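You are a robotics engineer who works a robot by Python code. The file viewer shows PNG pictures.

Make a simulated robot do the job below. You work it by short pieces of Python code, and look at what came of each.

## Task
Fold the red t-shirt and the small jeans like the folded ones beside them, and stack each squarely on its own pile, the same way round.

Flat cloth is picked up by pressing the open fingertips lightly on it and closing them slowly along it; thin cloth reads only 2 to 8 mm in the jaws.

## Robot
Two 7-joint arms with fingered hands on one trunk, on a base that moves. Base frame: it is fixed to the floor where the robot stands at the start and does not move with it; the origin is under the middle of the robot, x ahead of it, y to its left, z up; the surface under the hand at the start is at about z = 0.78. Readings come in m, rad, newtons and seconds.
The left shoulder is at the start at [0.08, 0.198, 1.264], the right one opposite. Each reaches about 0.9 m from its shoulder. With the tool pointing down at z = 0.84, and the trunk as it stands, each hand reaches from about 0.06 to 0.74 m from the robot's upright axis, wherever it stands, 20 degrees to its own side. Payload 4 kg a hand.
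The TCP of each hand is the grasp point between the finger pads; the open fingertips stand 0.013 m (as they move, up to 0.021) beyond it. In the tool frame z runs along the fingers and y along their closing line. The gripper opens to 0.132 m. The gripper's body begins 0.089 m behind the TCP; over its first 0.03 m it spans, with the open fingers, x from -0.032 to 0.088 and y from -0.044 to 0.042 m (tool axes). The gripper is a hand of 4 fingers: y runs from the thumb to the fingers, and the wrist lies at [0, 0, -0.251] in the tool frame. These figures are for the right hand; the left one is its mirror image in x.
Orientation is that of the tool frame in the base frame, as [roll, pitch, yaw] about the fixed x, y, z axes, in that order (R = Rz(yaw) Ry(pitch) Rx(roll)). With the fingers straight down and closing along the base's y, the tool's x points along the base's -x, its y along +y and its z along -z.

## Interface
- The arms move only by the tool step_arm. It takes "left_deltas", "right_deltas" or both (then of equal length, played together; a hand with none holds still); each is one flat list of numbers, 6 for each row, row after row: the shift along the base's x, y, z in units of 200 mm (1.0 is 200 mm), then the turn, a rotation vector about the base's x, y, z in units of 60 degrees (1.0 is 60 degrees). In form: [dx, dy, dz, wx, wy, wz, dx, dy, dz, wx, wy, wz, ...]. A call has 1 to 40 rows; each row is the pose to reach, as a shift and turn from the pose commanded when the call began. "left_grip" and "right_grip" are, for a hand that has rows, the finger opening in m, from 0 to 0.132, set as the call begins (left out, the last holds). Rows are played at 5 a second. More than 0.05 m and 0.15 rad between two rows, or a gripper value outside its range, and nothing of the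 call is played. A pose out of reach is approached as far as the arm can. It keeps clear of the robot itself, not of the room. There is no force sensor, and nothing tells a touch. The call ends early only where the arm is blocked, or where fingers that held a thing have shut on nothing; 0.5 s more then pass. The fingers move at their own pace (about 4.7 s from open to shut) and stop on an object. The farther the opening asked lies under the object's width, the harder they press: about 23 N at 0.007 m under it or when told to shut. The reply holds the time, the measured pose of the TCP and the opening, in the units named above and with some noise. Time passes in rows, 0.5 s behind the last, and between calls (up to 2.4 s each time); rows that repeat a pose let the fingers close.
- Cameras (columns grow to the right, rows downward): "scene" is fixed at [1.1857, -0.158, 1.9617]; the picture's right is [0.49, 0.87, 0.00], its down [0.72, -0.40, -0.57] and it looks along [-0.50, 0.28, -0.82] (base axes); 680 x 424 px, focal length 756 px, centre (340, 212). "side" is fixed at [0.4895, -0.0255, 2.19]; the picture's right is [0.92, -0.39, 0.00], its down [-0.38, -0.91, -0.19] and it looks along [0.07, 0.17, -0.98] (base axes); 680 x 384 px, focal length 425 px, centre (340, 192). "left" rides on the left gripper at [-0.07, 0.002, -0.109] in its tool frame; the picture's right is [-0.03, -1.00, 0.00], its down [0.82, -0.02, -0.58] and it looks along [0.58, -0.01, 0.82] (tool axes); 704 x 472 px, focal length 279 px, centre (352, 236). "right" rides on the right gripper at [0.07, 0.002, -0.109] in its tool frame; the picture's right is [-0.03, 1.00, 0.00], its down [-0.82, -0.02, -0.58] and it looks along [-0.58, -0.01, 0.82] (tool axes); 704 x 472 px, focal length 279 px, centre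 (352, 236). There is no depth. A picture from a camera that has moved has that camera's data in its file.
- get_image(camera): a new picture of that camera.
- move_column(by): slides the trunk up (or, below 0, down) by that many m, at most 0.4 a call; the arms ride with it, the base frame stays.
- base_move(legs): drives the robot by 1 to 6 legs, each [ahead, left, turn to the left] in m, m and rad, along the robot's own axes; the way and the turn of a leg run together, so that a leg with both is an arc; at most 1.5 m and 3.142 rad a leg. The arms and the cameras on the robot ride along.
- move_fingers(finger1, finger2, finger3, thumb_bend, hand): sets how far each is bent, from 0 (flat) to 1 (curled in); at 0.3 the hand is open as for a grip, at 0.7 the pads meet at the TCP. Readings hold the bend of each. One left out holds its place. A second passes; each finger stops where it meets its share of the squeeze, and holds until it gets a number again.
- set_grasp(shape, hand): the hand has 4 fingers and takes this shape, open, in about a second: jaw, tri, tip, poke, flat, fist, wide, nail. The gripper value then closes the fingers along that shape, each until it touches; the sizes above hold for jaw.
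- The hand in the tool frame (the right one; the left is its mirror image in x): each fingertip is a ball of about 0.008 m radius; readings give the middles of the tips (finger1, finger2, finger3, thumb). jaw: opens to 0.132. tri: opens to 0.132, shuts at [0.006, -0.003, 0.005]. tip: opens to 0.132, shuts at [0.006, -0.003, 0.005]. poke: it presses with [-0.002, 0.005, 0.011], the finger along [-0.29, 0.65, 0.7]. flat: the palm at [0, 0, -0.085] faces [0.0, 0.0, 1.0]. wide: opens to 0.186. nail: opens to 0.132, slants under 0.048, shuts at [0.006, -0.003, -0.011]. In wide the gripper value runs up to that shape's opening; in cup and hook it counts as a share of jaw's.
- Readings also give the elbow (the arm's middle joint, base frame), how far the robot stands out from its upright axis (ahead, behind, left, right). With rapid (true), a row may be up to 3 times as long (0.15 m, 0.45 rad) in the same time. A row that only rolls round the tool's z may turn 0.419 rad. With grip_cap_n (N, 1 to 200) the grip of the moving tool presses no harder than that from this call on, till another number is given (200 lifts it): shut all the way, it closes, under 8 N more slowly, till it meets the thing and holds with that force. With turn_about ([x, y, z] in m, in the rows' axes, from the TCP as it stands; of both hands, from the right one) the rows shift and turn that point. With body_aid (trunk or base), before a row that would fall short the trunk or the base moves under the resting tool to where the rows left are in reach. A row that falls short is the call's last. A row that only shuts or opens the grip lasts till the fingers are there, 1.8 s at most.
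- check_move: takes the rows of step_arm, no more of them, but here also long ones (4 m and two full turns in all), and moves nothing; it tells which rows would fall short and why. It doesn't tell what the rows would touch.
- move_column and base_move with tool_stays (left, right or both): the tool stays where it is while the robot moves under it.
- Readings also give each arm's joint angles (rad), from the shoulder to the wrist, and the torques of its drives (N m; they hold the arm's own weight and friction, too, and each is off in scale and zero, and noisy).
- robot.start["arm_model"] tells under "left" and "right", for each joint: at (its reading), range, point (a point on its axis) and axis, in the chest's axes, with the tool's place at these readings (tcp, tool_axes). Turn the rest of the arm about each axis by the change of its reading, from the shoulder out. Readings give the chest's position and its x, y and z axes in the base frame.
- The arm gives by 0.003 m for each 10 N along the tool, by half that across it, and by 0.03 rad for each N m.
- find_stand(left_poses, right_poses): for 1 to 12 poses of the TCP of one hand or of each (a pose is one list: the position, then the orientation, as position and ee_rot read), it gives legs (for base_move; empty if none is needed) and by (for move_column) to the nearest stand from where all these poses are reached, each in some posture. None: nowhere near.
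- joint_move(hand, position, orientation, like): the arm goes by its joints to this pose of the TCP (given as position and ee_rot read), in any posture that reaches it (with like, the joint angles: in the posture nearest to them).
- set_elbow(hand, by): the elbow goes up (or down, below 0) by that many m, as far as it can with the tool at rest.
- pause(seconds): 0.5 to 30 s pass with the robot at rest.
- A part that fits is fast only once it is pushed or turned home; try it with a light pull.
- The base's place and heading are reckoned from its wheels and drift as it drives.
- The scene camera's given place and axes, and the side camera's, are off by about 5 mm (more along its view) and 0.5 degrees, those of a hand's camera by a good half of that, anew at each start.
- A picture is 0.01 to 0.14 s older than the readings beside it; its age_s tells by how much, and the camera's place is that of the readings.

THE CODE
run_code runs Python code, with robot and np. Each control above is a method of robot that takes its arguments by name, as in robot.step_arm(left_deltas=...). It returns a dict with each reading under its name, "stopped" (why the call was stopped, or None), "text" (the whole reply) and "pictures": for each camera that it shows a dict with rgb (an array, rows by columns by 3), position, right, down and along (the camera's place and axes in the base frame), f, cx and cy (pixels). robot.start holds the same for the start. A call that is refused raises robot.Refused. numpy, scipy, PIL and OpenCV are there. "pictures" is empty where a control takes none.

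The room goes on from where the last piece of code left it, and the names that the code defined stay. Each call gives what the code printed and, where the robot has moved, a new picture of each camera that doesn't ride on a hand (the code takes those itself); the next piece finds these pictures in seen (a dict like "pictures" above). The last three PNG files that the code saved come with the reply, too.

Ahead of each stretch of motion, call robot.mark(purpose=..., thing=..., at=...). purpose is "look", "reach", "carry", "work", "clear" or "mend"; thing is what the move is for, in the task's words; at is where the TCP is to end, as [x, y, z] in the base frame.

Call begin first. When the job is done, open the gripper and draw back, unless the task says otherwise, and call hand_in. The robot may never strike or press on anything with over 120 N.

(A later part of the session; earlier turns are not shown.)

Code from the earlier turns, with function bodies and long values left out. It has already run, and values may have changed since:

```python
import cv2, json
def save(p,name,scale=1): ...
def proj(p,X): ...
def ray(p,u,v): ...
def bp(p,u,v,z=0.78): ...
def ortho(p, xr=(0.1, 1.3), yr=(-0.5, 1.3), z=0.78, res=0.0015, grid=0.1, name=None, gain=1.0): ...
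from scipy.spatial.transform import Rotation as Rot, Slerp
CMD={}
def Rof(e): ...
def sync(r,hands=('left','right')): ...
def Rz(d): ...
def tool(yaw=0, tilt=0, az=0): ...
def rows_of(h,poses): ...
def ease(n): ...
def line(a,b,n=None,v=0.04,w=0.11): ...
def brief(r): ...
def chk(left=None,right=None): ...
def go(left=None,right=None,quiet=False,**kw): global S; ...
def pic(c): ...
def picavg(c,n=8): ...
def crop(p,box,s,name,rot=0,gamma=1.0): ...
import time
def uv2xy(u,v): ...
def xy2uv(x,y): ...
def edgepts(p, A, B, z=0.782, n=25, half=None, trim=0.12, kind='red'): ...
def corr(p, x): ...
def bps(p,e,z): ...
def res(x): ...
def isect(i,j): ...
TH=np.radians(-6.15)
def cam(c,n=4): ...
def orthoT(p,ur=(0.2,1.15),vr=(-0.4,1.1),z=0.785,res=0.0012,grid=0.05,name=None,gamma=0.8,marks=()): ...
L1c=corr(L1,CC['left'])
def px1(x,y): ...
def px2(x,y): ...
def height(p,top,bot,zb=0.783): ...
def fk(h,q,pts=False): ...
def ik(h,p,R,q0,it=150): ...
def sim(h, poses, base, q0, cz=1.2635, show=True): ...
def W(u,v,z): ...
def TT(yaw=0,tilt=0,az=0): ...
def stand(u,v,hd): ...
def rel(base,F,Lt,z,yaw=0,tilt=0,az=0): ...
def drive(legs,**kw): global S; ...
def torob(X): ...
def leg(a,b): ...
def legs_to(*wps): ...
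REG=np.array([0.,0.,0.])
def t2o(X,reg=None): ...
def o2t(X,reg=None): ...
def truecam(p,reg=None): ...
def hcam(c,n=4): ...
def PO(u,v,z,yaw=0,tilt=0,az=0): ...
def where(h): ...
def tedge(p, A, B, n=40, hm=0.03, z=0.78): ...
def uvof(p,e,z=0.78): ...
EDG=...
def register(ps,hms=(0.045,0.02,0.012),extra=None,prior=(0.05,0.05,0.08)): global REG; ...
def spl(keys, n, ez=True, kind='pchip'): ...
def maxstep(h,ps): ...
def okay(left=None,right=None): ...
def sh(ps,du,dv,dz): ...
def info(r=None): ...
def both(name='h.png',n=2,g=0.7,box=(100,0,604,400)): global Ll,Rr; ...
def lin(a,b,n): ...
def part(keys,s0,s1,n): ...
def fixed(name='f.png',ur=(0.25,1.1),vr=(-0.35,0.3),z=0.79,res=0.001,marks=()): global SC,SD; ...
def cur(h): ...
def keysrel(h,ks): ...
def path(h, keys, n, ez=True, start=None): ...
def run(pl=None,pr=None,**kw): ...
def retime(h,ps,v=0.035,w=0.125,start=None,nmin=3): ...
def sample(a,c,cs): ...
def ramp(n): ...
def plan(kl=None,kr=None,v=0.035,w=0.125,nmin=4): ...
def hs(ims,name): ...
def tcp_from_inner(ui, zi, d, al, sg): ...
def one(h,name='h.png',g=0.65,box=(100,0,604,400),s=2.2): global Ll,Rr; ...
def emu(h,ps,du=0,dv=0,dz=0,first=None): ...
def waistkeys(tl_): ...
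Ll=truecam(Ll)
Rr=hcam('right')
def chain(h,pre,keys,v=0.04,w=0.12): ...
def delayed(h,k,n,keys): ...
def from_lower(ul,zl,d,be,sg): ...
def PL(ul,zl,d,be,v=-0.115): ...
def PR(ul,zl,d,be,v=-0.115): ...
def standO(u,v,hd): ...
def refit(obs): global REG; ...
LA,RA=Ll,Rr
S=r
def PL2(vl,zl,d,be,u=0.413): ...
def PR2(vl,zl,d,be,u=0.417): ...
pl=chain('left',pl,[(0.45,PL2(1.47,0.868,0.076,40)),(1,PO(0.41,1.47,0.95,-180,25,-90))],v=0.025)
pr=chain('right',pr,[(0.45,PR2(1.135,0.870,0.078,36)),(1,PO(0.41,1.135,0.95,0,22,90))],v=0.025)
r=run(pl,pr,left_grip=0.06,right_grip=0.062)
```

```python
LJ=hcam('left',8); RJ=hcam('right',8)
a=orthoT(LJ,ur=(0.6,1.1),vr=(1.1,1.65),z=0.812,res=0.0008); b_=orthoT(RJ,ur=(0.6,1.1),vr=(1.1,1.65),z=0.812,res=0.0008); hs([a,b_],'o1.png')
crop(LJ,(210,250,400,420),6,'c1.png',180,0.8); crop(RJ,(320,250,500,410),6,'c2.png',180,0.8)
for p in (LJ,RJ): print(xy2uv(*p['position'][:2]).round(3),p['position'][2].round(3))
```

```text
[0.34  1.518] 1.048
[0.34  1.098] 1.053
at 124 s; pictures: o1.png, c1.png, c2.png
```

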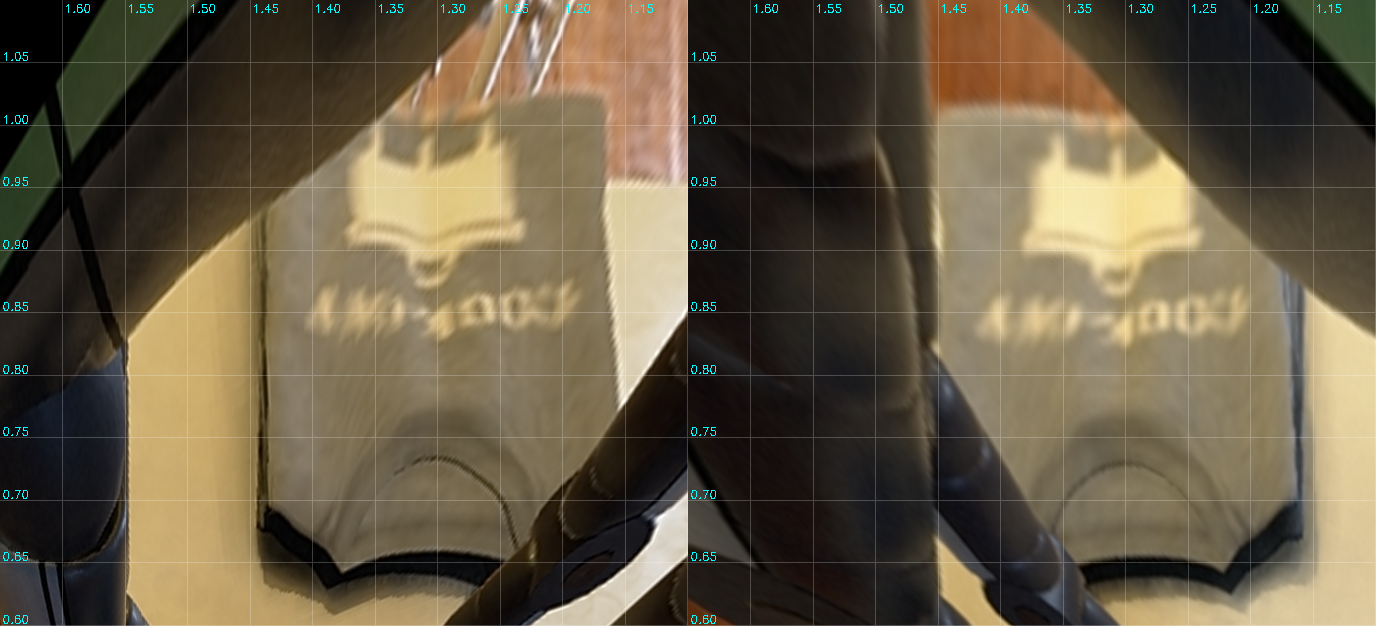

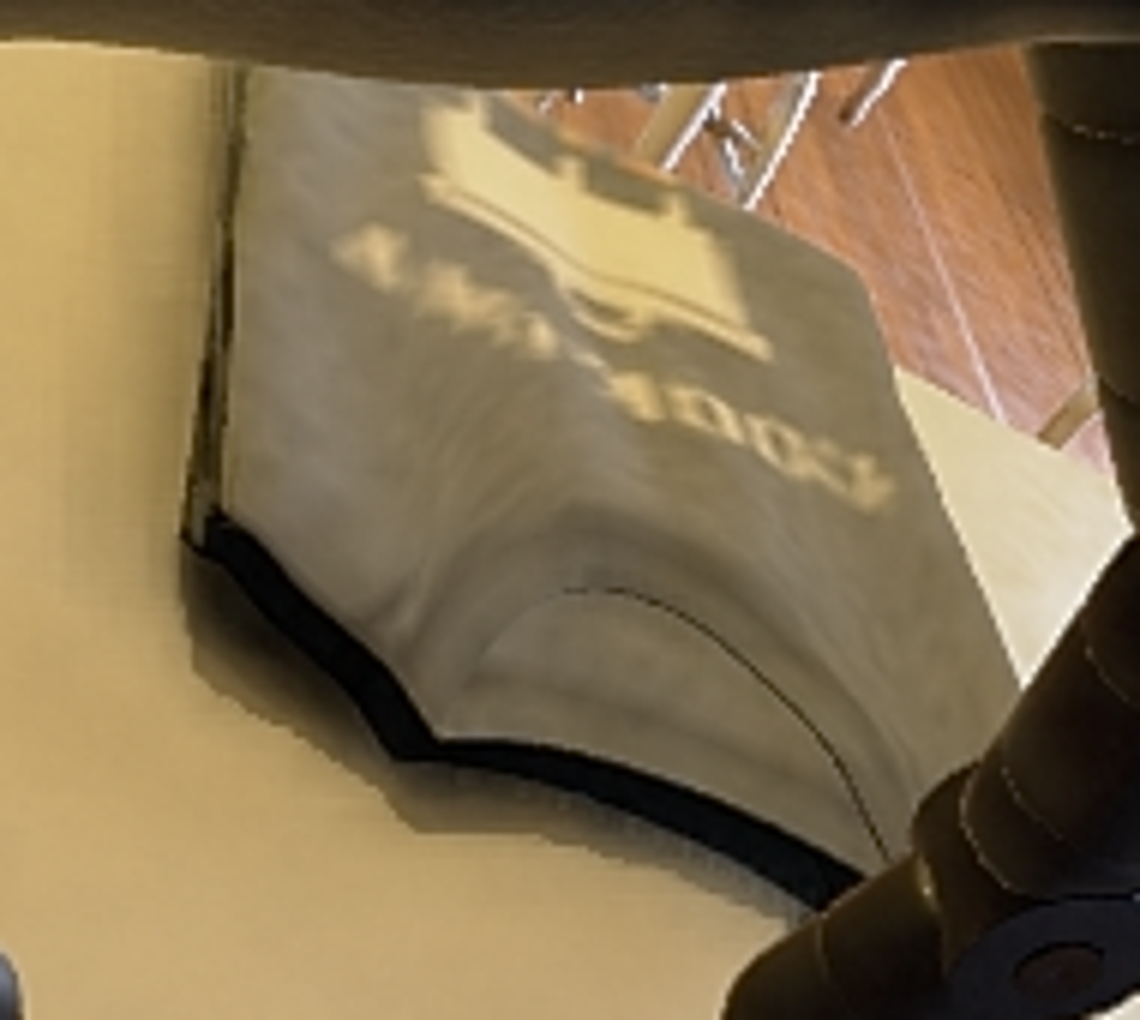

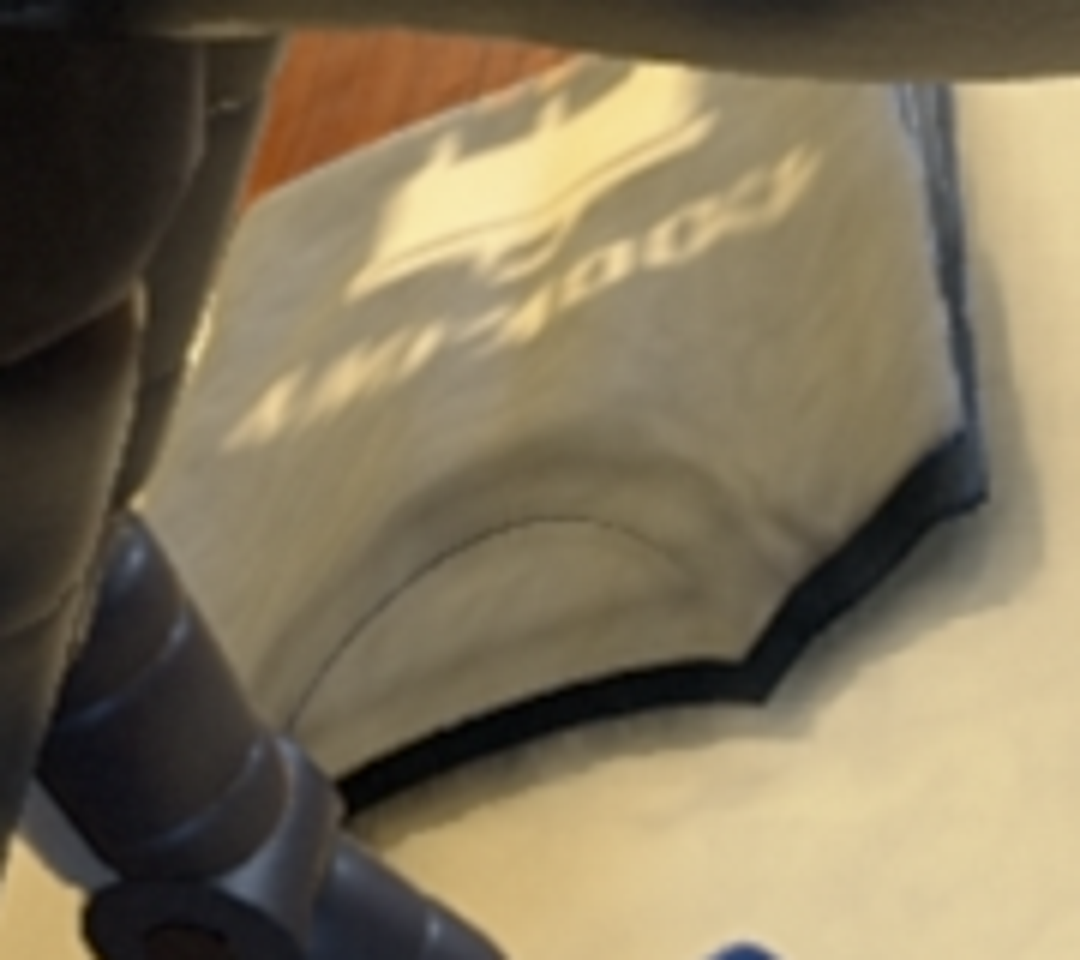

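```python
Lo=cam('left',8); Ro=cam('right',8); reg0=REG.copy()
hem=edgepts(truecam(Ro),W(0.43,0.98,0)[:2],W(0.9,0.98,0)[:2],n=40); sd=edgepts(truecam(Ro),W(0.415,0.98,0)[:2],W(0.415,0.8,0)[:2],n=20)
sd2=edgepts(truecam(Lo),W(0.415,0.98,0)[:2],W(0.415,0.6,0)[:2],n=30)
Xh=bps(Ro,hem,0.783); Xs=np.vstack([bps(Ro,sd,0.783),bps(Lo,sd2,0.783)]); print(len(Xh),len(Xs))
def ex(g):
    T=o2t(Xh,g); U=o2t(Xs,g); return np.r_[(xy2uv(T[:,0],T[:,1])[1]-0.980)/0.002,(xy2uv(U[:,0],U[:,1])[0]-0.419)/0.002]
register([Lo,Ro],hms=(0.025,0.015),extra=ex,prior=(0.02,0.02,0.03)); print(ex(REG).round(1))
LJ=truecam(Lo); RJ=truecam(Ro)
def tri(*ob):
    A=np.zeros((3,3)); b=np.zeros(3)
    for p,q in ob:
        d=ray(p,*q); d/=np.linalg.norm(d); M=np.eye(3)-np.outer(d,d); A+=M; b+=M@p['position']
    X=np.linalg.solve(A,b); err=[np.linalg.norm(proj(p,X)[0]-q).round(1) for p,q in ob]
    return np.r_[xy2uv(X[0],X[1]),X[2]].round(3),err
pl_=lambda x,y:(400-x/6,420-y/6); pr_=lambda x,y:(500-x/6,410-y/6)
print('collar +v',tri((LJ,pl_(440,740)),(L1c,px2(110,285))))
print('collar -v',tri((RJ,pr_(745,660)),(L1c,px2(275,492))))
print('shoulder +v',tri((LJ,pl_(215,510)),(L1c,px2(120,185))))
print('shoulder -v',tri((RJ,pr_(962,435)),(L1c,px2(478,545))))
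print('fold -v',tri((LJ,pl_(858,270)),(L1c,px2(1150,356))))
print('fold +v',tri((RJ,pr_(245,205)),(L1c,px2(700,80))))
print('rim -v',tri((LJ,pl_(770,355)),(RJ,pr_(715,122)),(L1c,px2(845,318))))
print('rim +v',tri((LJ,pl_(425,185)),(RJ,pr_(350,297)),(L1c,px2(580,172))))
print('neck',tri((LJ,pl_(640,597)),(RJ,pr_(545,518))))
# plane sweep over the jeans
zs=np.arange(0.82,0.905,0.002); sc=[]
for z in zs:
    I=[cv2.cvtColor(orthoT(p,ur=(0.33,0.54),vr=(1.16,1.45),z=z,res=0.001,grid=0,gamma=1),cv2.COLOR_RGB2GRAY).astype(np.float32) for p in(LJ,RJ)]
    I=[cv2.GaussianBlur(i,(0,0),0.9)-cv2.GaussianBlur(i,(0,0),4) for i in I]; G=lambda x:cv2.GaussianBlur(x,(0,0),7)
    sc.append(G(I[0]*I[1])/np.sqrt(G(I[0]**2)*G(I[1]**2)+1e-6))
sc=np.array(sc); Z=zs[sc.argmax(0)]; Z[sc.max(0)<0.4]=0
np.set_printoptions(linewidth=200); print((Z[10::20,10::20]*1000).astype(int))
```

```text
0 4
far 35 res -0.0039 sd 0.0027
left 14 res -0.0004 sd 0.0002
left 12 res 0.0080 sd 0.0007
REG [-0.0028  0.0044 -0.0268] robot in table axes [-0.072  1.322] -0.7
[-0.   0.1 -0.   0. ]
collar +v (array([0.673, 1.386, 0.799]), [np.float64(0.8), np.float64(0.4)])
collar -v (array([0.68 , 1.249, 0.791]), [np.float64(0.7), np.float64(0.4)])
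shoulder +v (array([0.708, 1.454, 0.81 ]), [np.float64(1.3), np.float64(0.6)])
shoulder -v (array([0.72 , 1.183, 0.804]), [np.float64(0.4), np.float64(0.3)])
fold -v (array([1.024, 1.189, 0.813]), [np.float64(1.4), np.float64(1.1)])
fold +v (array([1.04 , 1.476, 0.804]), [np.float64(1.3), np.float64(0.8)])
rim -v (array([0.927, 1.251, 0.812]), [np.float64(1.2), np.float64(2.7), np.float64(1.4)])
rim +v (array([0.907, 1.393, 0.815]), [np.float64(2.4), np.float64(0.8), np.float64(1.3)])
neck (array([0.767, 1.314, 0.797]), [np.float64(1.1), np.float64(1.1)])
[[  0   0   0 874   0 840 832   0   0 888   0   0   0 896 898]
 [  0   0   0   0   0   0   0   0   0   0   0   0 856 856   0]
 [852   0 896   0   0   0   0   0   0   0   0   0 858 832   0]
 [  0   0   0 890   0 842   0   0   0   0   0 888   0 854   0]
 [  0   0   0 890   0 840   0   0   0   0   0 888 842   0 874]
 [874 884   0   0   0   0   0   0   0   0   0   0   0   0 868]
 [874   0   0   0   0   0   0   0 864 854   0   0   0   0 834]
 [  0   0   0   0 860 864 866 866 852 852 856   0   0 840 830]
 [872   0   0   0   0 852 854 852 852   0   0   0   0 840 830]
 [844 846 874 884 888 902 876   0 900 900   0 874   0   0 848]
 [832 898 830 896 896 852 866 844 834 830 832 840 840 842 848]]
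at 124 s; pictures: none, as the robot has not moved
```

```python
REG=reg0.copy(); LJ=truecam(Lo); RJ=truecam(Ro)
a=orthoT(LJ,ur=(0.28,1.1),vr=(0.85,1.7),z=0.78,res=0.0012); b_=orthoT(RJ,ur=(0.28,1.1),vr=(0.85,1.7),z=0.78,res=0.0012); hs([a,b_],'o1.png')
for nm,p in(('L',LJ),('R',RJ)):
    for k in('left','far'):
        A,B,ax=EDG[k]; e=tedge(p,A,B,n=120,hm=0.025)
        if len(e)>3: U=uvof(p,e); print(nm,k,U[::max(1,len(U)//8)].round(3).tolist())
```

```text
L left [[0.484, 1.586], [0.472, 1.586], [0.46, 1.586], [0.448, 1.586], [0.436, 1.586], [0.424, 1.586], [0.412, 1.586], [0.4, 1.586], [0.388, 1.586], [0.376, 1.586], [0.364, 1.586]]
L far [[1.032, -0.125], [1.033, -0.065], [1.033, -0.005], [1.032, 0.056], [1.036, 0.116], [1.032, 0.176], [1.035, 0.237], [1.035, 0.297], [1.042, 1.081]]
R left [[0.592, 1.593], [0.574, 1.593], [0.556, 1.594], [0.43, 1.593], [0.412, 1.593], [0.394, 1.593], [0.376, 1.593], [0.34, 1.592], [0.322, 1.593]]
at 124 s; pictures: o1.png
```

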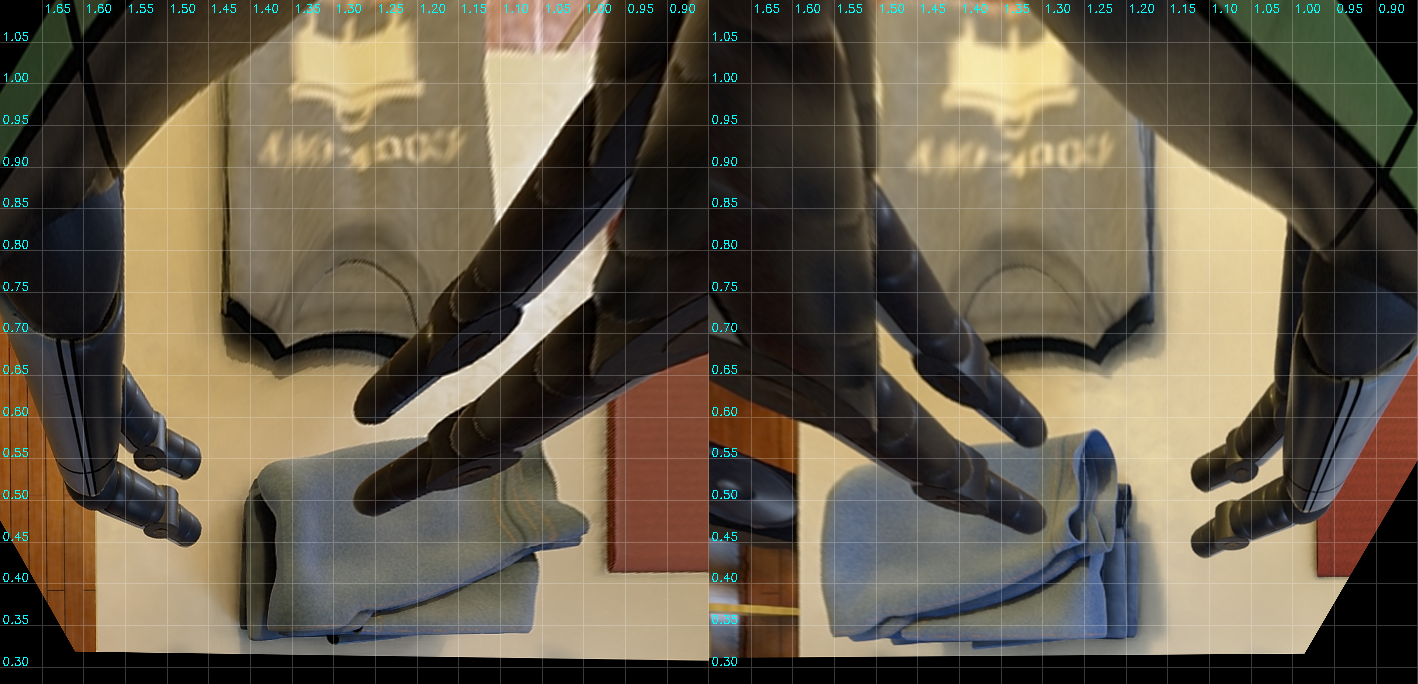

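```python
refit([((0.411,0.972),(0.419,0.980)),((1.040,1.08),(1.047,None)),((1.034,0.1),(1.047,None)),((0.42,1.588),(None,1.596)),((0.64,0.972),(None,0.980))])
EDG={'near':((0.2868,1.596),(0.2868,-0.303),0),'right':((0.2868,-0.303),(1.047,-0.303),1),'far':((1.047,-0.303),(1.047,1.596),0),'left':((1.047,1.596),(0.2868,1.596),1)}
# planar tables
GEO={}
for h in('left','right'):
    q=np.zeros(7); T,Rt,Pp,Ax=fk(h,q,True); sho=Pp[1]
    GEO[h]=dict(sho=sho,P=Pp-sho,Ax=Ax,t0=Rt[:,2],x0=Rt[:,0]); print(h,(Pp-sho).round(3).tolist(),Ax.round(2).tolist(),Rt[:,2].round(2))
def rot(a,th,v):
    th=np.asarray(th)[...,None]; return v*np.cos(th)+np.cross(a,v)*np.sin(th)+a*(v@a)[...,None]*(1-np.cos(th))
def feas(h,p,R,sgn):
    # p,R: tool in the chest's frame; returns the best margin and joints
    g=GEO[h]; Ax=g['Ax']; Pq=g['P']; t=R[:,2]; w=p-0.251*t-g['sho']; r=np.hypot(w[0],w[1]); az=np.arctan2(w[1],w[0])
    q1=az*np.sign(Ax[0][2])
    l1=Pq[2][[0,2]]; l2=(Pq[3]-Pq[2])[[0,2]]; l3=(Pq[5]-Pq[3])[[0,2]]
    c=lambda v:v[0]+1j*v[1]; l1,l2,l3=c(l1),c(l2),c(l3)
    S3=np.linspace(0.2,2.9,110); E=(r+1j*w[2])-l3*np.exp(1j*S3); D=np.abs(E)
    cs=(D**2-abs(l1)**2-abs(l2)**2)/(2*abs(l1)*abs(l2)); ok=np.abs(cs)<1
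    if not ok.any(): return -1-(D.min()-0.34),None
    q3=np.arccos(np.clip(cs,-1,1))-(np.angle(l2)-np.angle(l1)); q2=np.angle(E/(l1+l2*np.exp(1j*q3))); q4=S3-q2-q3
    tl=rot(np.array([0,0,1.]),-az,t); tf=rot(Ax[1],-S3,np.tile(tl,(len(S3),1)))
    a5,a6,t0=Ax[4],Ax[5],g['t0']; k=(a5@a6)*(a6@t0); A=a5@t0-k; B=a5@np.cross(a6,t0); m=np.hypot(A,B); ph=np.arctan2(B,A)
    cc=(tf@a5-k)/m; ok&=np.abs(cc)<1; q6=ph+sgn*np.arccos(np.clip(cc,-1,1))
    t6=rot(a6,q6,np.tile(t0,(len(S3),1))); q5=np.arctan2(np.cross(t6,tf)@a5,(t6*tf).sum(1)-(t6@a5)*(tf@a5))
    mg=np.min([q2+0.5,1.6-q3,q4-0.05,2.5-q4,2.86-np.abs(q5),2.86-np.abs(q6),np.full_like(q2,(r-0.34)*5),np.full_like(q2,(0.652-np.hypot(r,w[2]))*8),np.full_like(q2,1.7-abs(q1))],0); mg[~ok]=-1
    i=mg.argmax(); return mg[i],np.array([q1,q2[i],q3[i],q4[i],q5[i],q6[i]])
def TP(u,v,z,yaw=0,tilt=0,az=0): return (np.array([u,v,z]),tool(yaw,tilt,az))   # pose in pure table axes
def T2O(ps): return [(t2o(W(*p)),Rot.from_euler('z',REG[2]+TH)*R) for p,R in ps]
SG={'left':-1,'right':1}
def margin(h,ps,st,sgn=None,stop=-9):
    Rb=Rz(st[2]).inv(); M=Rb.as_matrix(); out=[]
    for p,R in ps:
        m,q=feas(h,M@(p-[st[0],st[1],st[3]])-[0.004,0.003,0],M@(R if isinstance(R,np.ndarray) else R.as_matrix()),sgn or SG[h]); out.append(m)
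        if m<stop: break
    return np.array(out)
for h in('left','right'):
    T,Rt=fk(h,S[h+'_joint angles']); print(feas(h,T,Rt,SG[h]),S[h+'_joint angles'])
```

```text
res [-0.0001 -0.0004  0.0003 -0.0002 -0.0004  0.0008] REG [-0.0062  0.0199 -0.0362] robot [-0.079  1.307] -0.1
left [[-0.0, -0.0, 0.1], [0.0, 0.0, 0.0], [0.0, 0.0, -0.168], [0.037, 0.001, -0.336], [0.001, 0.001, -0.433], [0.002, 0.001, -0.641], [0.002, 0.001, -0.711]] [[-0.0, -0.0, 1.0], [0.0, -1.0, -0.0], [0.0, -1.0, -0.0], [0.0, -1.0, -0.0], [-0.0, -0.0, 1.0], [-0.0, -0.87, 0.5], [-0.0, -0.0, 1.0]] [ 0.  0. -1.]
right [[-0.0, -0.0, 0.1], [0.0, 0.0, 0.0], [0.0, 0.0, -0.168], [0.037, 0.0, -0.336], [0.001, 0.001, -0.434], [0.002, 0.001, -0.641], [0.002, 0.001, -0.711]] [[0.0, 0.0, -1.0], [0.0, -1.0, -0.0], [0.0, -1.0, -0.0], [0.0, -1.0, -0.0], [0.0, 0.0, -1.0], [0.0, -0.87, -0.5], [0.0, 0.0, -1.0]] [ 0.  0. -1.]
(np.float64(-0.45890244069509567), array([ 0.19208542, -0.17420766,  1.18810092,  1.04390491,  2.24227866, -3.31890244])) [0.192, -0.304, 1.529, 0.696, 1.501, -2.566, -0.552]
(np.float64(0.1768951488122945), array([ 0.1421798 , -0.26082077,  1.40881898,  0.83548803,  2.42173187,  2.68310485])) [0.143, -0.197, 1.251, 0.993, 2.255, 2.88, 0.312]
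at 124 s; pictures: none, as the robot has not moved
```

```python
def feas(h,p,R,sgn):
    g=GEO[h]; Ax=g['Ax']; Pq=g['P']; t=R[:,2]; w=p-0.251*t-g['sho']; r=np.hypot(w[0],w[1]); az=np.arctan2(w[1],w[0])
    q1=az*np.sign(Ax[0][2]); c=lambda v:v[0]+1j*v[2]; l1,l2,l3=c(Pq[2]),c(Pq[3]-Pq[2]),c(Pq[5]-Pq[3])
    S3=np.linspace(0.2,2.9,110); E=(r+1j*w[2])-l3*np.exp(1j*S3); D=np.abs(E)
    cs=(D**2-abs(l1)**2-abs(l2)**2)/(2*abs(l1)*abs(l2)); ok=np.abs(cs)<1
    if not ok.any(): return -1-(D.min()-0.34),None
    q3=np.arccos(np.clip(cs,-1,1))-(np.angle(l2)-np.angle(l1)); q2=np.angle(E/(l1+l2*np.exp(1j*q3))); q4=S3-q2-q3
    tl=rot(np.array([0,0,1.]),-az,t); tf=rot(Ax[1],-S3,np.tile(tl,(len(S3),1)))
    a5,a6,t0=Ax[4],Ax[5],g['t0']; cc=(tf@t0-0.25)/0.75; ok&=np.abs(cc)<1; q6=sgn*np.arccos(np.clip(cc,-1,1))
    t6=rot(a6,q6,np.tile(t0,(len(S3),1))); q5=np.arctan2(np.cross(t6,tf)@a5,(t6*tf).sum(1)-(t6@a5)*(tf@a5))
    mg=np.min([q2+0.5,1.62-q3,q4-0.05,2.5-q4,2.86-np.abs(q5),(2.9-np.abs(q6))*0.7,np.full_like(q2,(r-0.34)*5),np.full_like(q2,(0.648-np.hypot(r,w[2]))*8),np.full_like(q2,1.7-abs(q1))],0); mg[~ok]=-1
    i=mg.argmax(); return mg[i],np.array([q1,q2[i],q3[i],q4[i],q5[i],q6[i]])
for h in('left','right'):
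    T,Rt=fk(h,S[h+'_joint angles']); print(feas(h,T,Rt,SG[h]),S[h+'_joint angles'])
def search(L,Rr_,us,vs,hds,zs,top=8,sg=(None,None),valid=None):
    L=[(p,R.as_matrix()) for p,R in L]; Rr_=[(p,R.as_matrix()) for p,R in Rr_]; out=[]
    for u in us:
        for v in vs:
            for hd in hds:
                if valid and not valid(u,v,hd): continue
                for z in zs:
                    st=(u,v,hd,z); m=margin('right',Rr_,st,sg[1],stop=-0.15).min() if Rr_ else 9
                    if m<-0.15: continue
                    if L: m=min(m,margin('left',L,st,sg[0],stop=-0.15).min())
                    out.append((m,st))
    out.sort(key=lambda x:-x[0])
    for m,st in out[:top]: print(round(m,3),np.round(st,3))
    return out
def nearkeys(tl):
    Rk=[TP(0.708,0.478,0.81,121,tl,211),TP(0.332,0.485,0.795,59,3,-31),TP(0.43,0.478,0.90,72,6,-70),TP(0.53,0.478,0.935,90,12,-115),TP(0.63,0.478,0.885,108,tl*0.8,-140)]
    Lk=[TP(0.601,0.948,0.808,-90,tl,180),TP(0.438,0.948,0.795,-90,3,0),TP(0.529,0.948,0.855,-90,tl*0.4,180)]
    return Lk,Rk
t0=time.time()
for tl in (20,30):
    print('tilt',tl); search(*nearkeys(tl),np.arange(0.0,0.21,0.04),np.arange(0.2,1.26,0.05),(-40,-20,0,20,40),(1.24,1.30,1.36,1.42))
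print(time.time()-t0)
```

```text
(np.float64(0.17844139004183826), array([ 0.19208542, -0.27517144,  1.44090042,  0.79298662,  1.57412385, -2.64508373])) [0.192, -0.304, 1.529, 0.696, 1.501, -2.566, -0.552]
(np.float64(0.15258359079778283), array([ 0.1421798 , -0.2815977 ,  1.46741641,  0.77289688,  2.46791643,  2.62353733])) [0.143, -0.197, 1.251, 0.993, 2.255, 2.88, 0.312]
tilt 20
-0.034 [0.2  1.05 0.   1.24]
-0.146 [0.16 1.   0.   1.24]
-0.255 [0.2  1.   0.   1.24]
-0.255 [0.2 1.  0.  1.3]
-1.002 [ 0.12  1.   20.    1.24]
-1.048 [ 0.2  0.3 20.   1.3]
-1.057 [ 0.16  0.3  20.    1.24]
-1.061 [ 0.2   0.25 20.    1.24]
tilt 30
-0.255 [0.2  1.   0.   1.24]
-1.172 [ 0.2   0.25 40.    1.3 ]
0.6246457099914551
at 124 s; pictures: none, as the robot has not moved
```

```python
def shf(ps,du=0,dv=0,dz=0): return [(p+[du,dv,dz],R) for p,R in ps]
def nearkeys2(tl,D,stay):
    ur=0.53-D/2; zr=0.79+0.92*np.sqrt(0.185**2-(D/2)**2)*0.9
    Rk=[TP(0.332,0.485,0.795,59,3,-31),TP(0.39,0.478,0.88,68,4,-60),TP(ur,0.478,zr,90,10,-120)]+shf([TP(0.708,0.478,0.81,121,tl,211),TP(0.74,0.495,0.83,121,tl-6,211)],-D)
    if stay: Lk=[TP(0.438,0.948,0.795,-90,3,0),TP(0.529,0.948,0.855,-90,8,180)]+shf([TP(0.529,0.948,0.855,-90,8,180)],-D)
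    else: Lk=[TP(0.438,0.948,0.795,-90,3,0),TP(0.529-D/2,0.948,0.835,-90,10,180)]
    Lk+=shf([TP(0.601,0.948,0.808,-90,tl,180),TP(0.635,0.948,0.83,-90,tl-4,180)],-D)
    return Lk,Rk
for tl,D,stay in [(30,0.12,False),(20,0.12,False),(30,0.2,True),(30,0.24,True),(30,0.16,True)]:
    print(tl,D,stay); search(*nearkeys2(tl,D,stay),np.arange(-0.16,0.201-D,0.02),np.arange(0.45,1.1,0.05),(0,),(1.24,1.29,1.34,1.39),top=5)
```

```text
30 0.12 False
0.052 [0.08 1.   0.   1.24]
-0.112 [0.06 0.95 0.   1.24]
20 0.12 False
0.135 [0.08 1.05 0.   1.24]
0.1 [0.06 1.   0.   1.24]
0.066 [0.04 1.   0.   1.24]
0.062 [0.06 1.   0.   1.29]
0.052 [0.08 1.   0.   1.24]
30 0.2 True
0.019 [-0.    1.    0.    1.24]
0.008 [-0.    0.95  0.    1.29]
-0.009 [-0.    0.45  0.    1.24]
-0.031 [-0.02  0.9   0.    1.29]
-0.043 [-0.02  0.95  0.    1.24]
30 0.24 True
0.04 [-0.06  0.5   0.    1.24]
0.019 [-0.04  1.    0.    1.24]
0.017 [-0.08  0.55  0.    1.24]
0.011 [-0.04  0.45  0.    1.24]
0.008 [-0.04  0.95  0.    1.29]
30 0.16 True
0.019 [0.04 1.   0.   1.24]
-0.043 [0.02 0.95 0.   1.24]
-0.053 [0.04 0.95 0.   1.29]
-0.1 [-0.    0.9   0.    1.24]
-0.131 [0.04 0.95 0.   1.24]
at 124 s; pictures: none, as the robot has not moved
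```

```python
def nowstand():
    b=S['robot x, y, heading']; T=o2t([b[0],b[1],0]); return np.r_[xy2uv(T[0],T[1]),np.degrees(b[2]-REG[2]-TH),S['chest position'][2]]
def as_from(ps,st):
    # table-axes poses, as they would lie for stand st, moved to the present stand
    n=nowstand(); Q=Rz(n[2]-st[2])
    return T2O([(Q.apply(p-[st[0],st[1],st[3]])+[n[0],n[1],n[3]],Q*R) for p,R in ps])
def dense(ps,k=3):
    out=[ps[0]]
    for a,b in zip(ps[:-1],ps[1:]): out+=lin(a,b,k)
    return out
def emu2(L,Rr_,st,k=3):
    a=[None if not ps else dense(as_from(ps,st),k) for ps in(L,Rr_)]
    a=[None if ps is None else line(CMD[h],ps[0],n=10)+ps[1:] for h,ps in zip(('left','right'),a)]
    return okay(*a)
for tl in (22,26):
  for st in [(0.08,1.04,0,1.245),(0.08,1.02,0,1.245)]:
    L,Rk=nearkeys2(tl,0.12,False)
    print(tl,st,margin('left',L,st).round(2),margin('right',Rk,st).round(2),emu2(L,Rk,st))
st=(0.08,1.04,0,1.245)
for h,ps in(('left',L),('right',Rk)):
    for p,R in ps: print(h,feas(h,p-[st[0],st[1],st[3]],R.as_matrix(),SG[h]))
```

```text
22 (0.08, 1.04, 0, 1.245) [0.26 0.29 0.29 0.29] [0.23 0.24 0.23 0.13 0.14] ok
22 (0.08, 1.02, 0, 1.245) [0.19 0.25 0.28 0.28] [0.14 0.18 0.18 0.21 0.22] ok
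26 (0.08, 1.04, 0, 1.245) [0.26 0.29 0.23 0.24] [0.23 0.24 0.23 0.05 0.07] ok
26 (0.08, 1.02, 0, 1.245) [0.19 0.25 0.22 0.23] [0.14 0.18 0.18 0.13 0.14] ok
left (np.float64(0.26557247709909637), array([-0.82049115, -0.21519879,  0.86695187,  1.28219187,  0.90147511, -2.44170851]))
left (np.float64(0.2908586139347492), array([-0.6797565 , -0.10888301,  1.30789478,  0.58630933,  1.09056573, -2.48448769]))
left (np.float64(0.22838940943951117), array([-0.58493113,  0.2659038 ,  0.97506596,  0.3461862 ,  1.30913731, -2.57372942]))
left (np.float64(0.2346769752409952), array([-0.56638943,  0.34795543,  0.95005789,  0.33868393,  1.25580871, -2.56474718]))
right (np.float64(0.22672951088212961), array([ 1.13125918, -0.25848392,  0.9031347 ,  1.28929417,  2.24127997,  2.42675699]))
right (np.float64(0.24234408786337408), array([ 0.99701689, -0.25765591,  1.32291908,  0.94299371,  2.13262465,  2.52469501]))
right (np.float64(0.2307001151989281), array([0.76980619, 0.01876604, 1.38313951, 0.60635133, 1.91681032, 2.57042841]))
right (np.float64(0.039235135957749634), array([ 0.52700079,  1.32287595, -0.17788659,  0.09537761,  2.18800306,  1.78655702]))
right (np.float64(0.055089616294462296), array([0.51141164, 1.11123214, 0.15791114, 0.11984754, 2.22345395, 1.9093988 ]))
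at 124 s; pictures: scene, side
```

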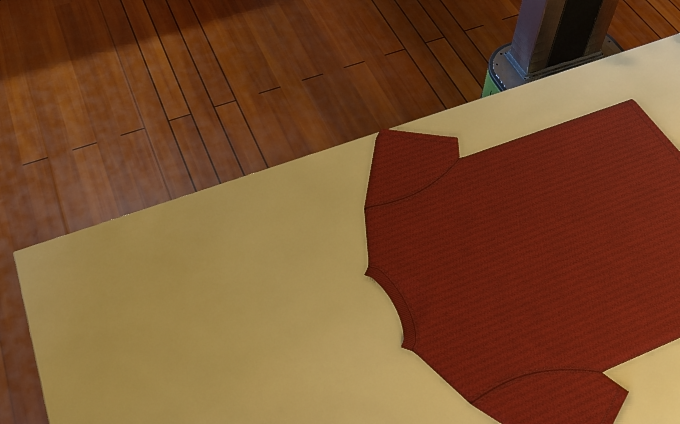

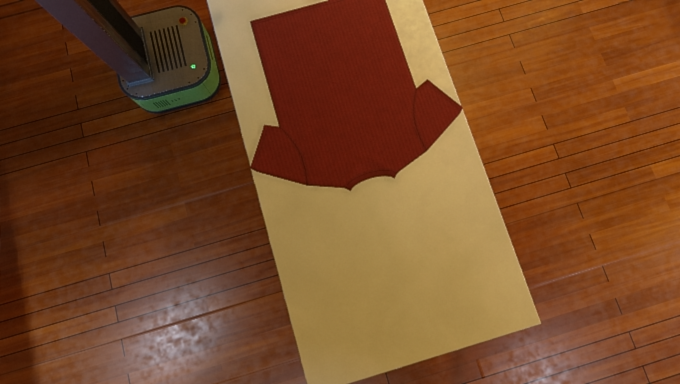

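```python
lg=legs_to(standO(0.08,1.025,0)); print(np.round(lg,3))
robot.mark(purpose='reach',thing='red t-shirt',at=list(PO(0.57,0.85,0.95)[0]))
r=drive(lg); print(nowstand(),where('left'),where('right'))
Lo=cam('left',8); Ro=cam('right',4); L2=truecam(Lo); save(Lo,'left.png',2)
a=orthoT(L2,ur=(0.45,1.1),vr=(0.7,1.5),z=0.783,res=0.0012); b_=orthoT(truecam(Ro),ur=(0.45,1.1),vr=(0.5,1.3),z=0.783,res=0.0012); hs([a,b_],'o1.png')
```

```text
[[ 0.16  -0.281  0.002]]
time 125.7 | stopped None
left_position [0.7357, 1.12, 0.9492] | left_ee_rot [2.71, -0.003, -0.138] | left_grip_width 0.0611
left_joint angles [0.195, -0.311, 1.534, 0.698, 1.504, -2.569, -0.553]
right_position [0.6883, 0.7876, 0.9467] | right_ee_rot [2.761, -0.003, 3.002] | right_grip_width 0.0629
right_joint angles [0.14, -0.204, 1.258, 0.995, 2.251, 2.883, 0.312]
robot x, y, heading [0.2183, 1.025, -0.139] | chest position [0.2253, 1.0179, 1.2909]
[0.07840742 1.02683643 0.26034452 1.2909    ] [0.5769 1.1949 0.9492] [0.5775 0.8591 0.9467]
at 126 s; pictures: scene, side, left.png, o1.png
```

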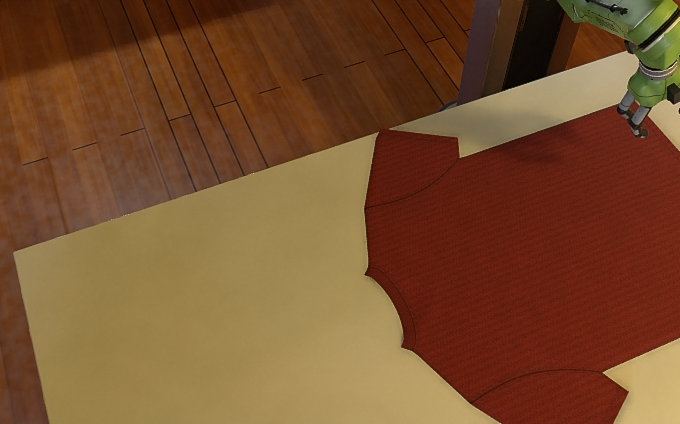

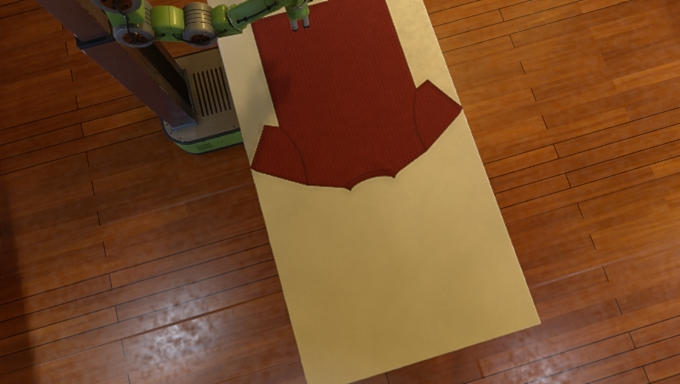

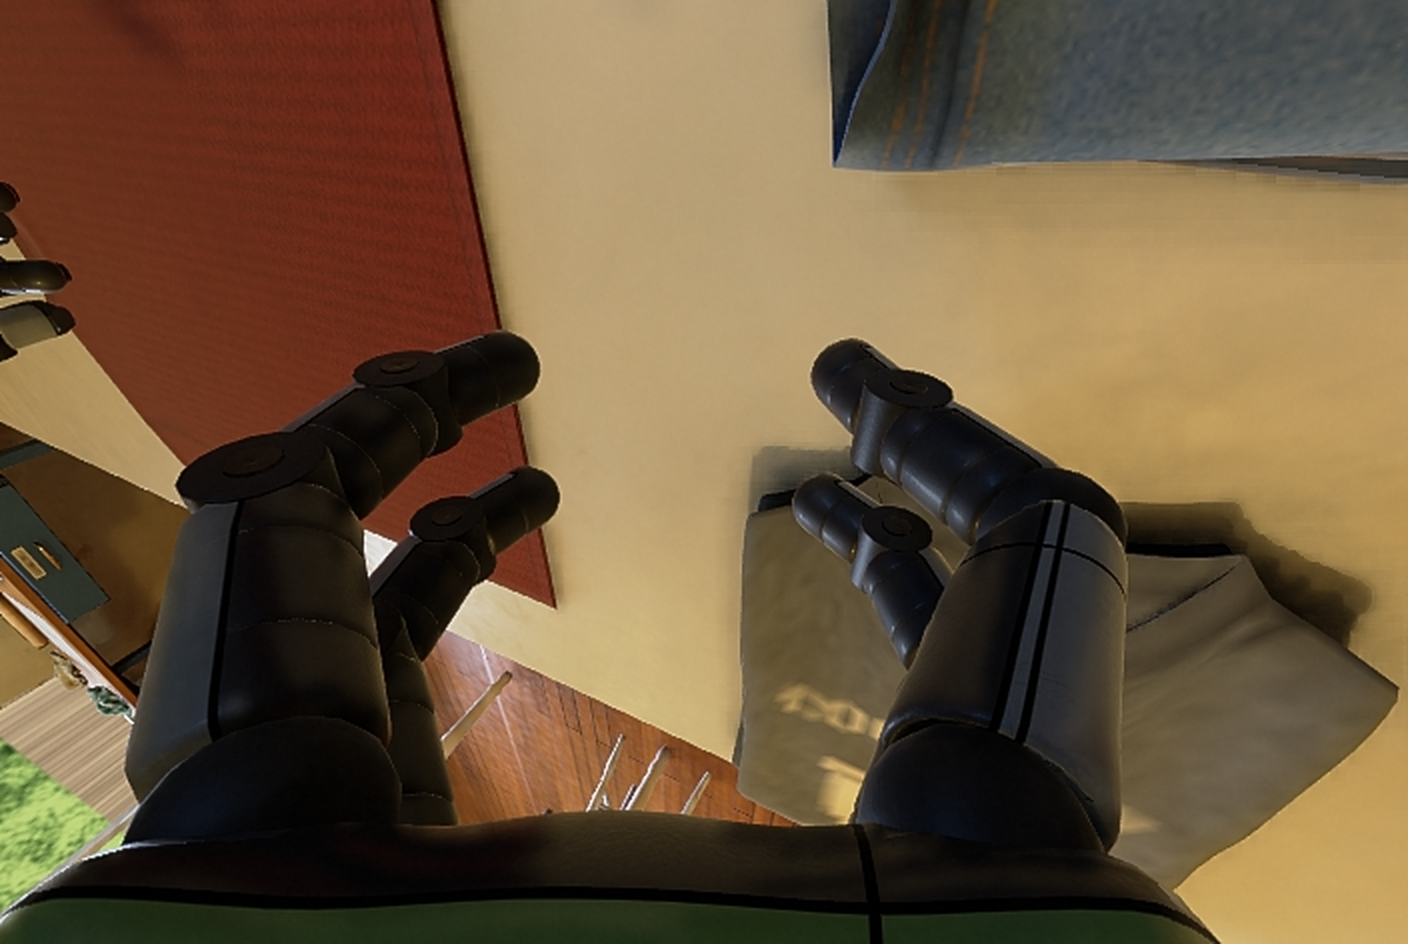

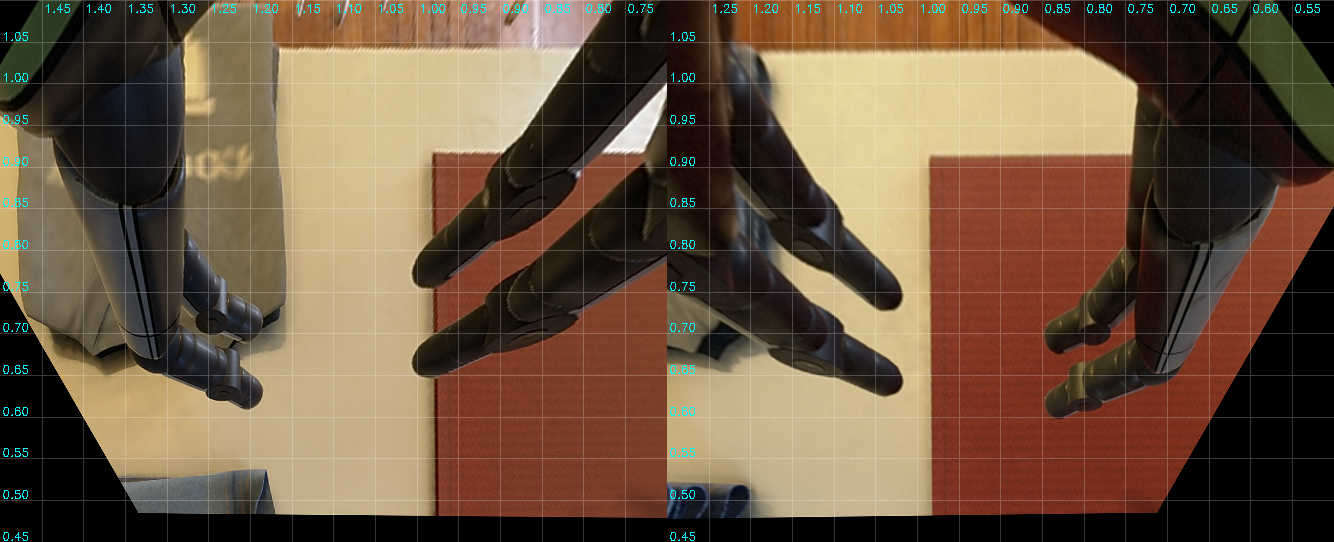

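```python
pl,pr=plan([(0.5,PO(0.52,1.06,0.935,-135,12,-70)),(1,PO(0.44,0.948,0.875,-90,3,0))],[(0.5,PO(0.47,0.64,0.915,30,11,60)),(1,PO(0.334,0.485,0.875,59,3,-31))])
robot.mark(purpose='reach',thing='red t-shirt',at=list(PO(0.332,0.485,0.795)[0]))
r=run(pl,pr,left_grip=0.03,right_grip=0.03)
if r:
    L3=hcam('left',8); save(L3,'left.png',2)
    r=robot.move_column(by=-0.045); S=r; sync(r); print(where('left'),where('right'),nowstand())
    both(box=(0,0,704,472))
    a=orthoT(Ll,ur=(0.27,0.55),vr=(0.85,1.1),z=0.782,res=0.0004,grid=0.02); b_=orthoT(Rr,ur=(0.27,0.55),vr=(0.39,0.66),z=0.782,res=0.0004,grid=0.02); hs([a,b_],'o1.png')
```

```text
left [0.438  0.9495 0.8755] dev [-0.0018  0.0018  0.0005] w 0.0299 q [-0.81 -0.56  1.6   0.76  0.73 -2.2   1.57] tq [6.41, 14.54, 6.64] elb 1.094
right [0.3333 0.4876 0.8765] dev [-0.0004  0.0027  0.0015] w 0.0299 q [ 1.12 -0.59  1.55  0.88  2.37  2.24 -1.38] tq [8.83, 11.71, 6.37] elb 1.083
[0.4386 0.9496 0.8304] [0.3327 0.4874 0.8315] [0.07840742 1.02683643 0.26034452 1.2469    ]
at 132 s; pictures: scene, side, left.png, h.png, o1.png
```

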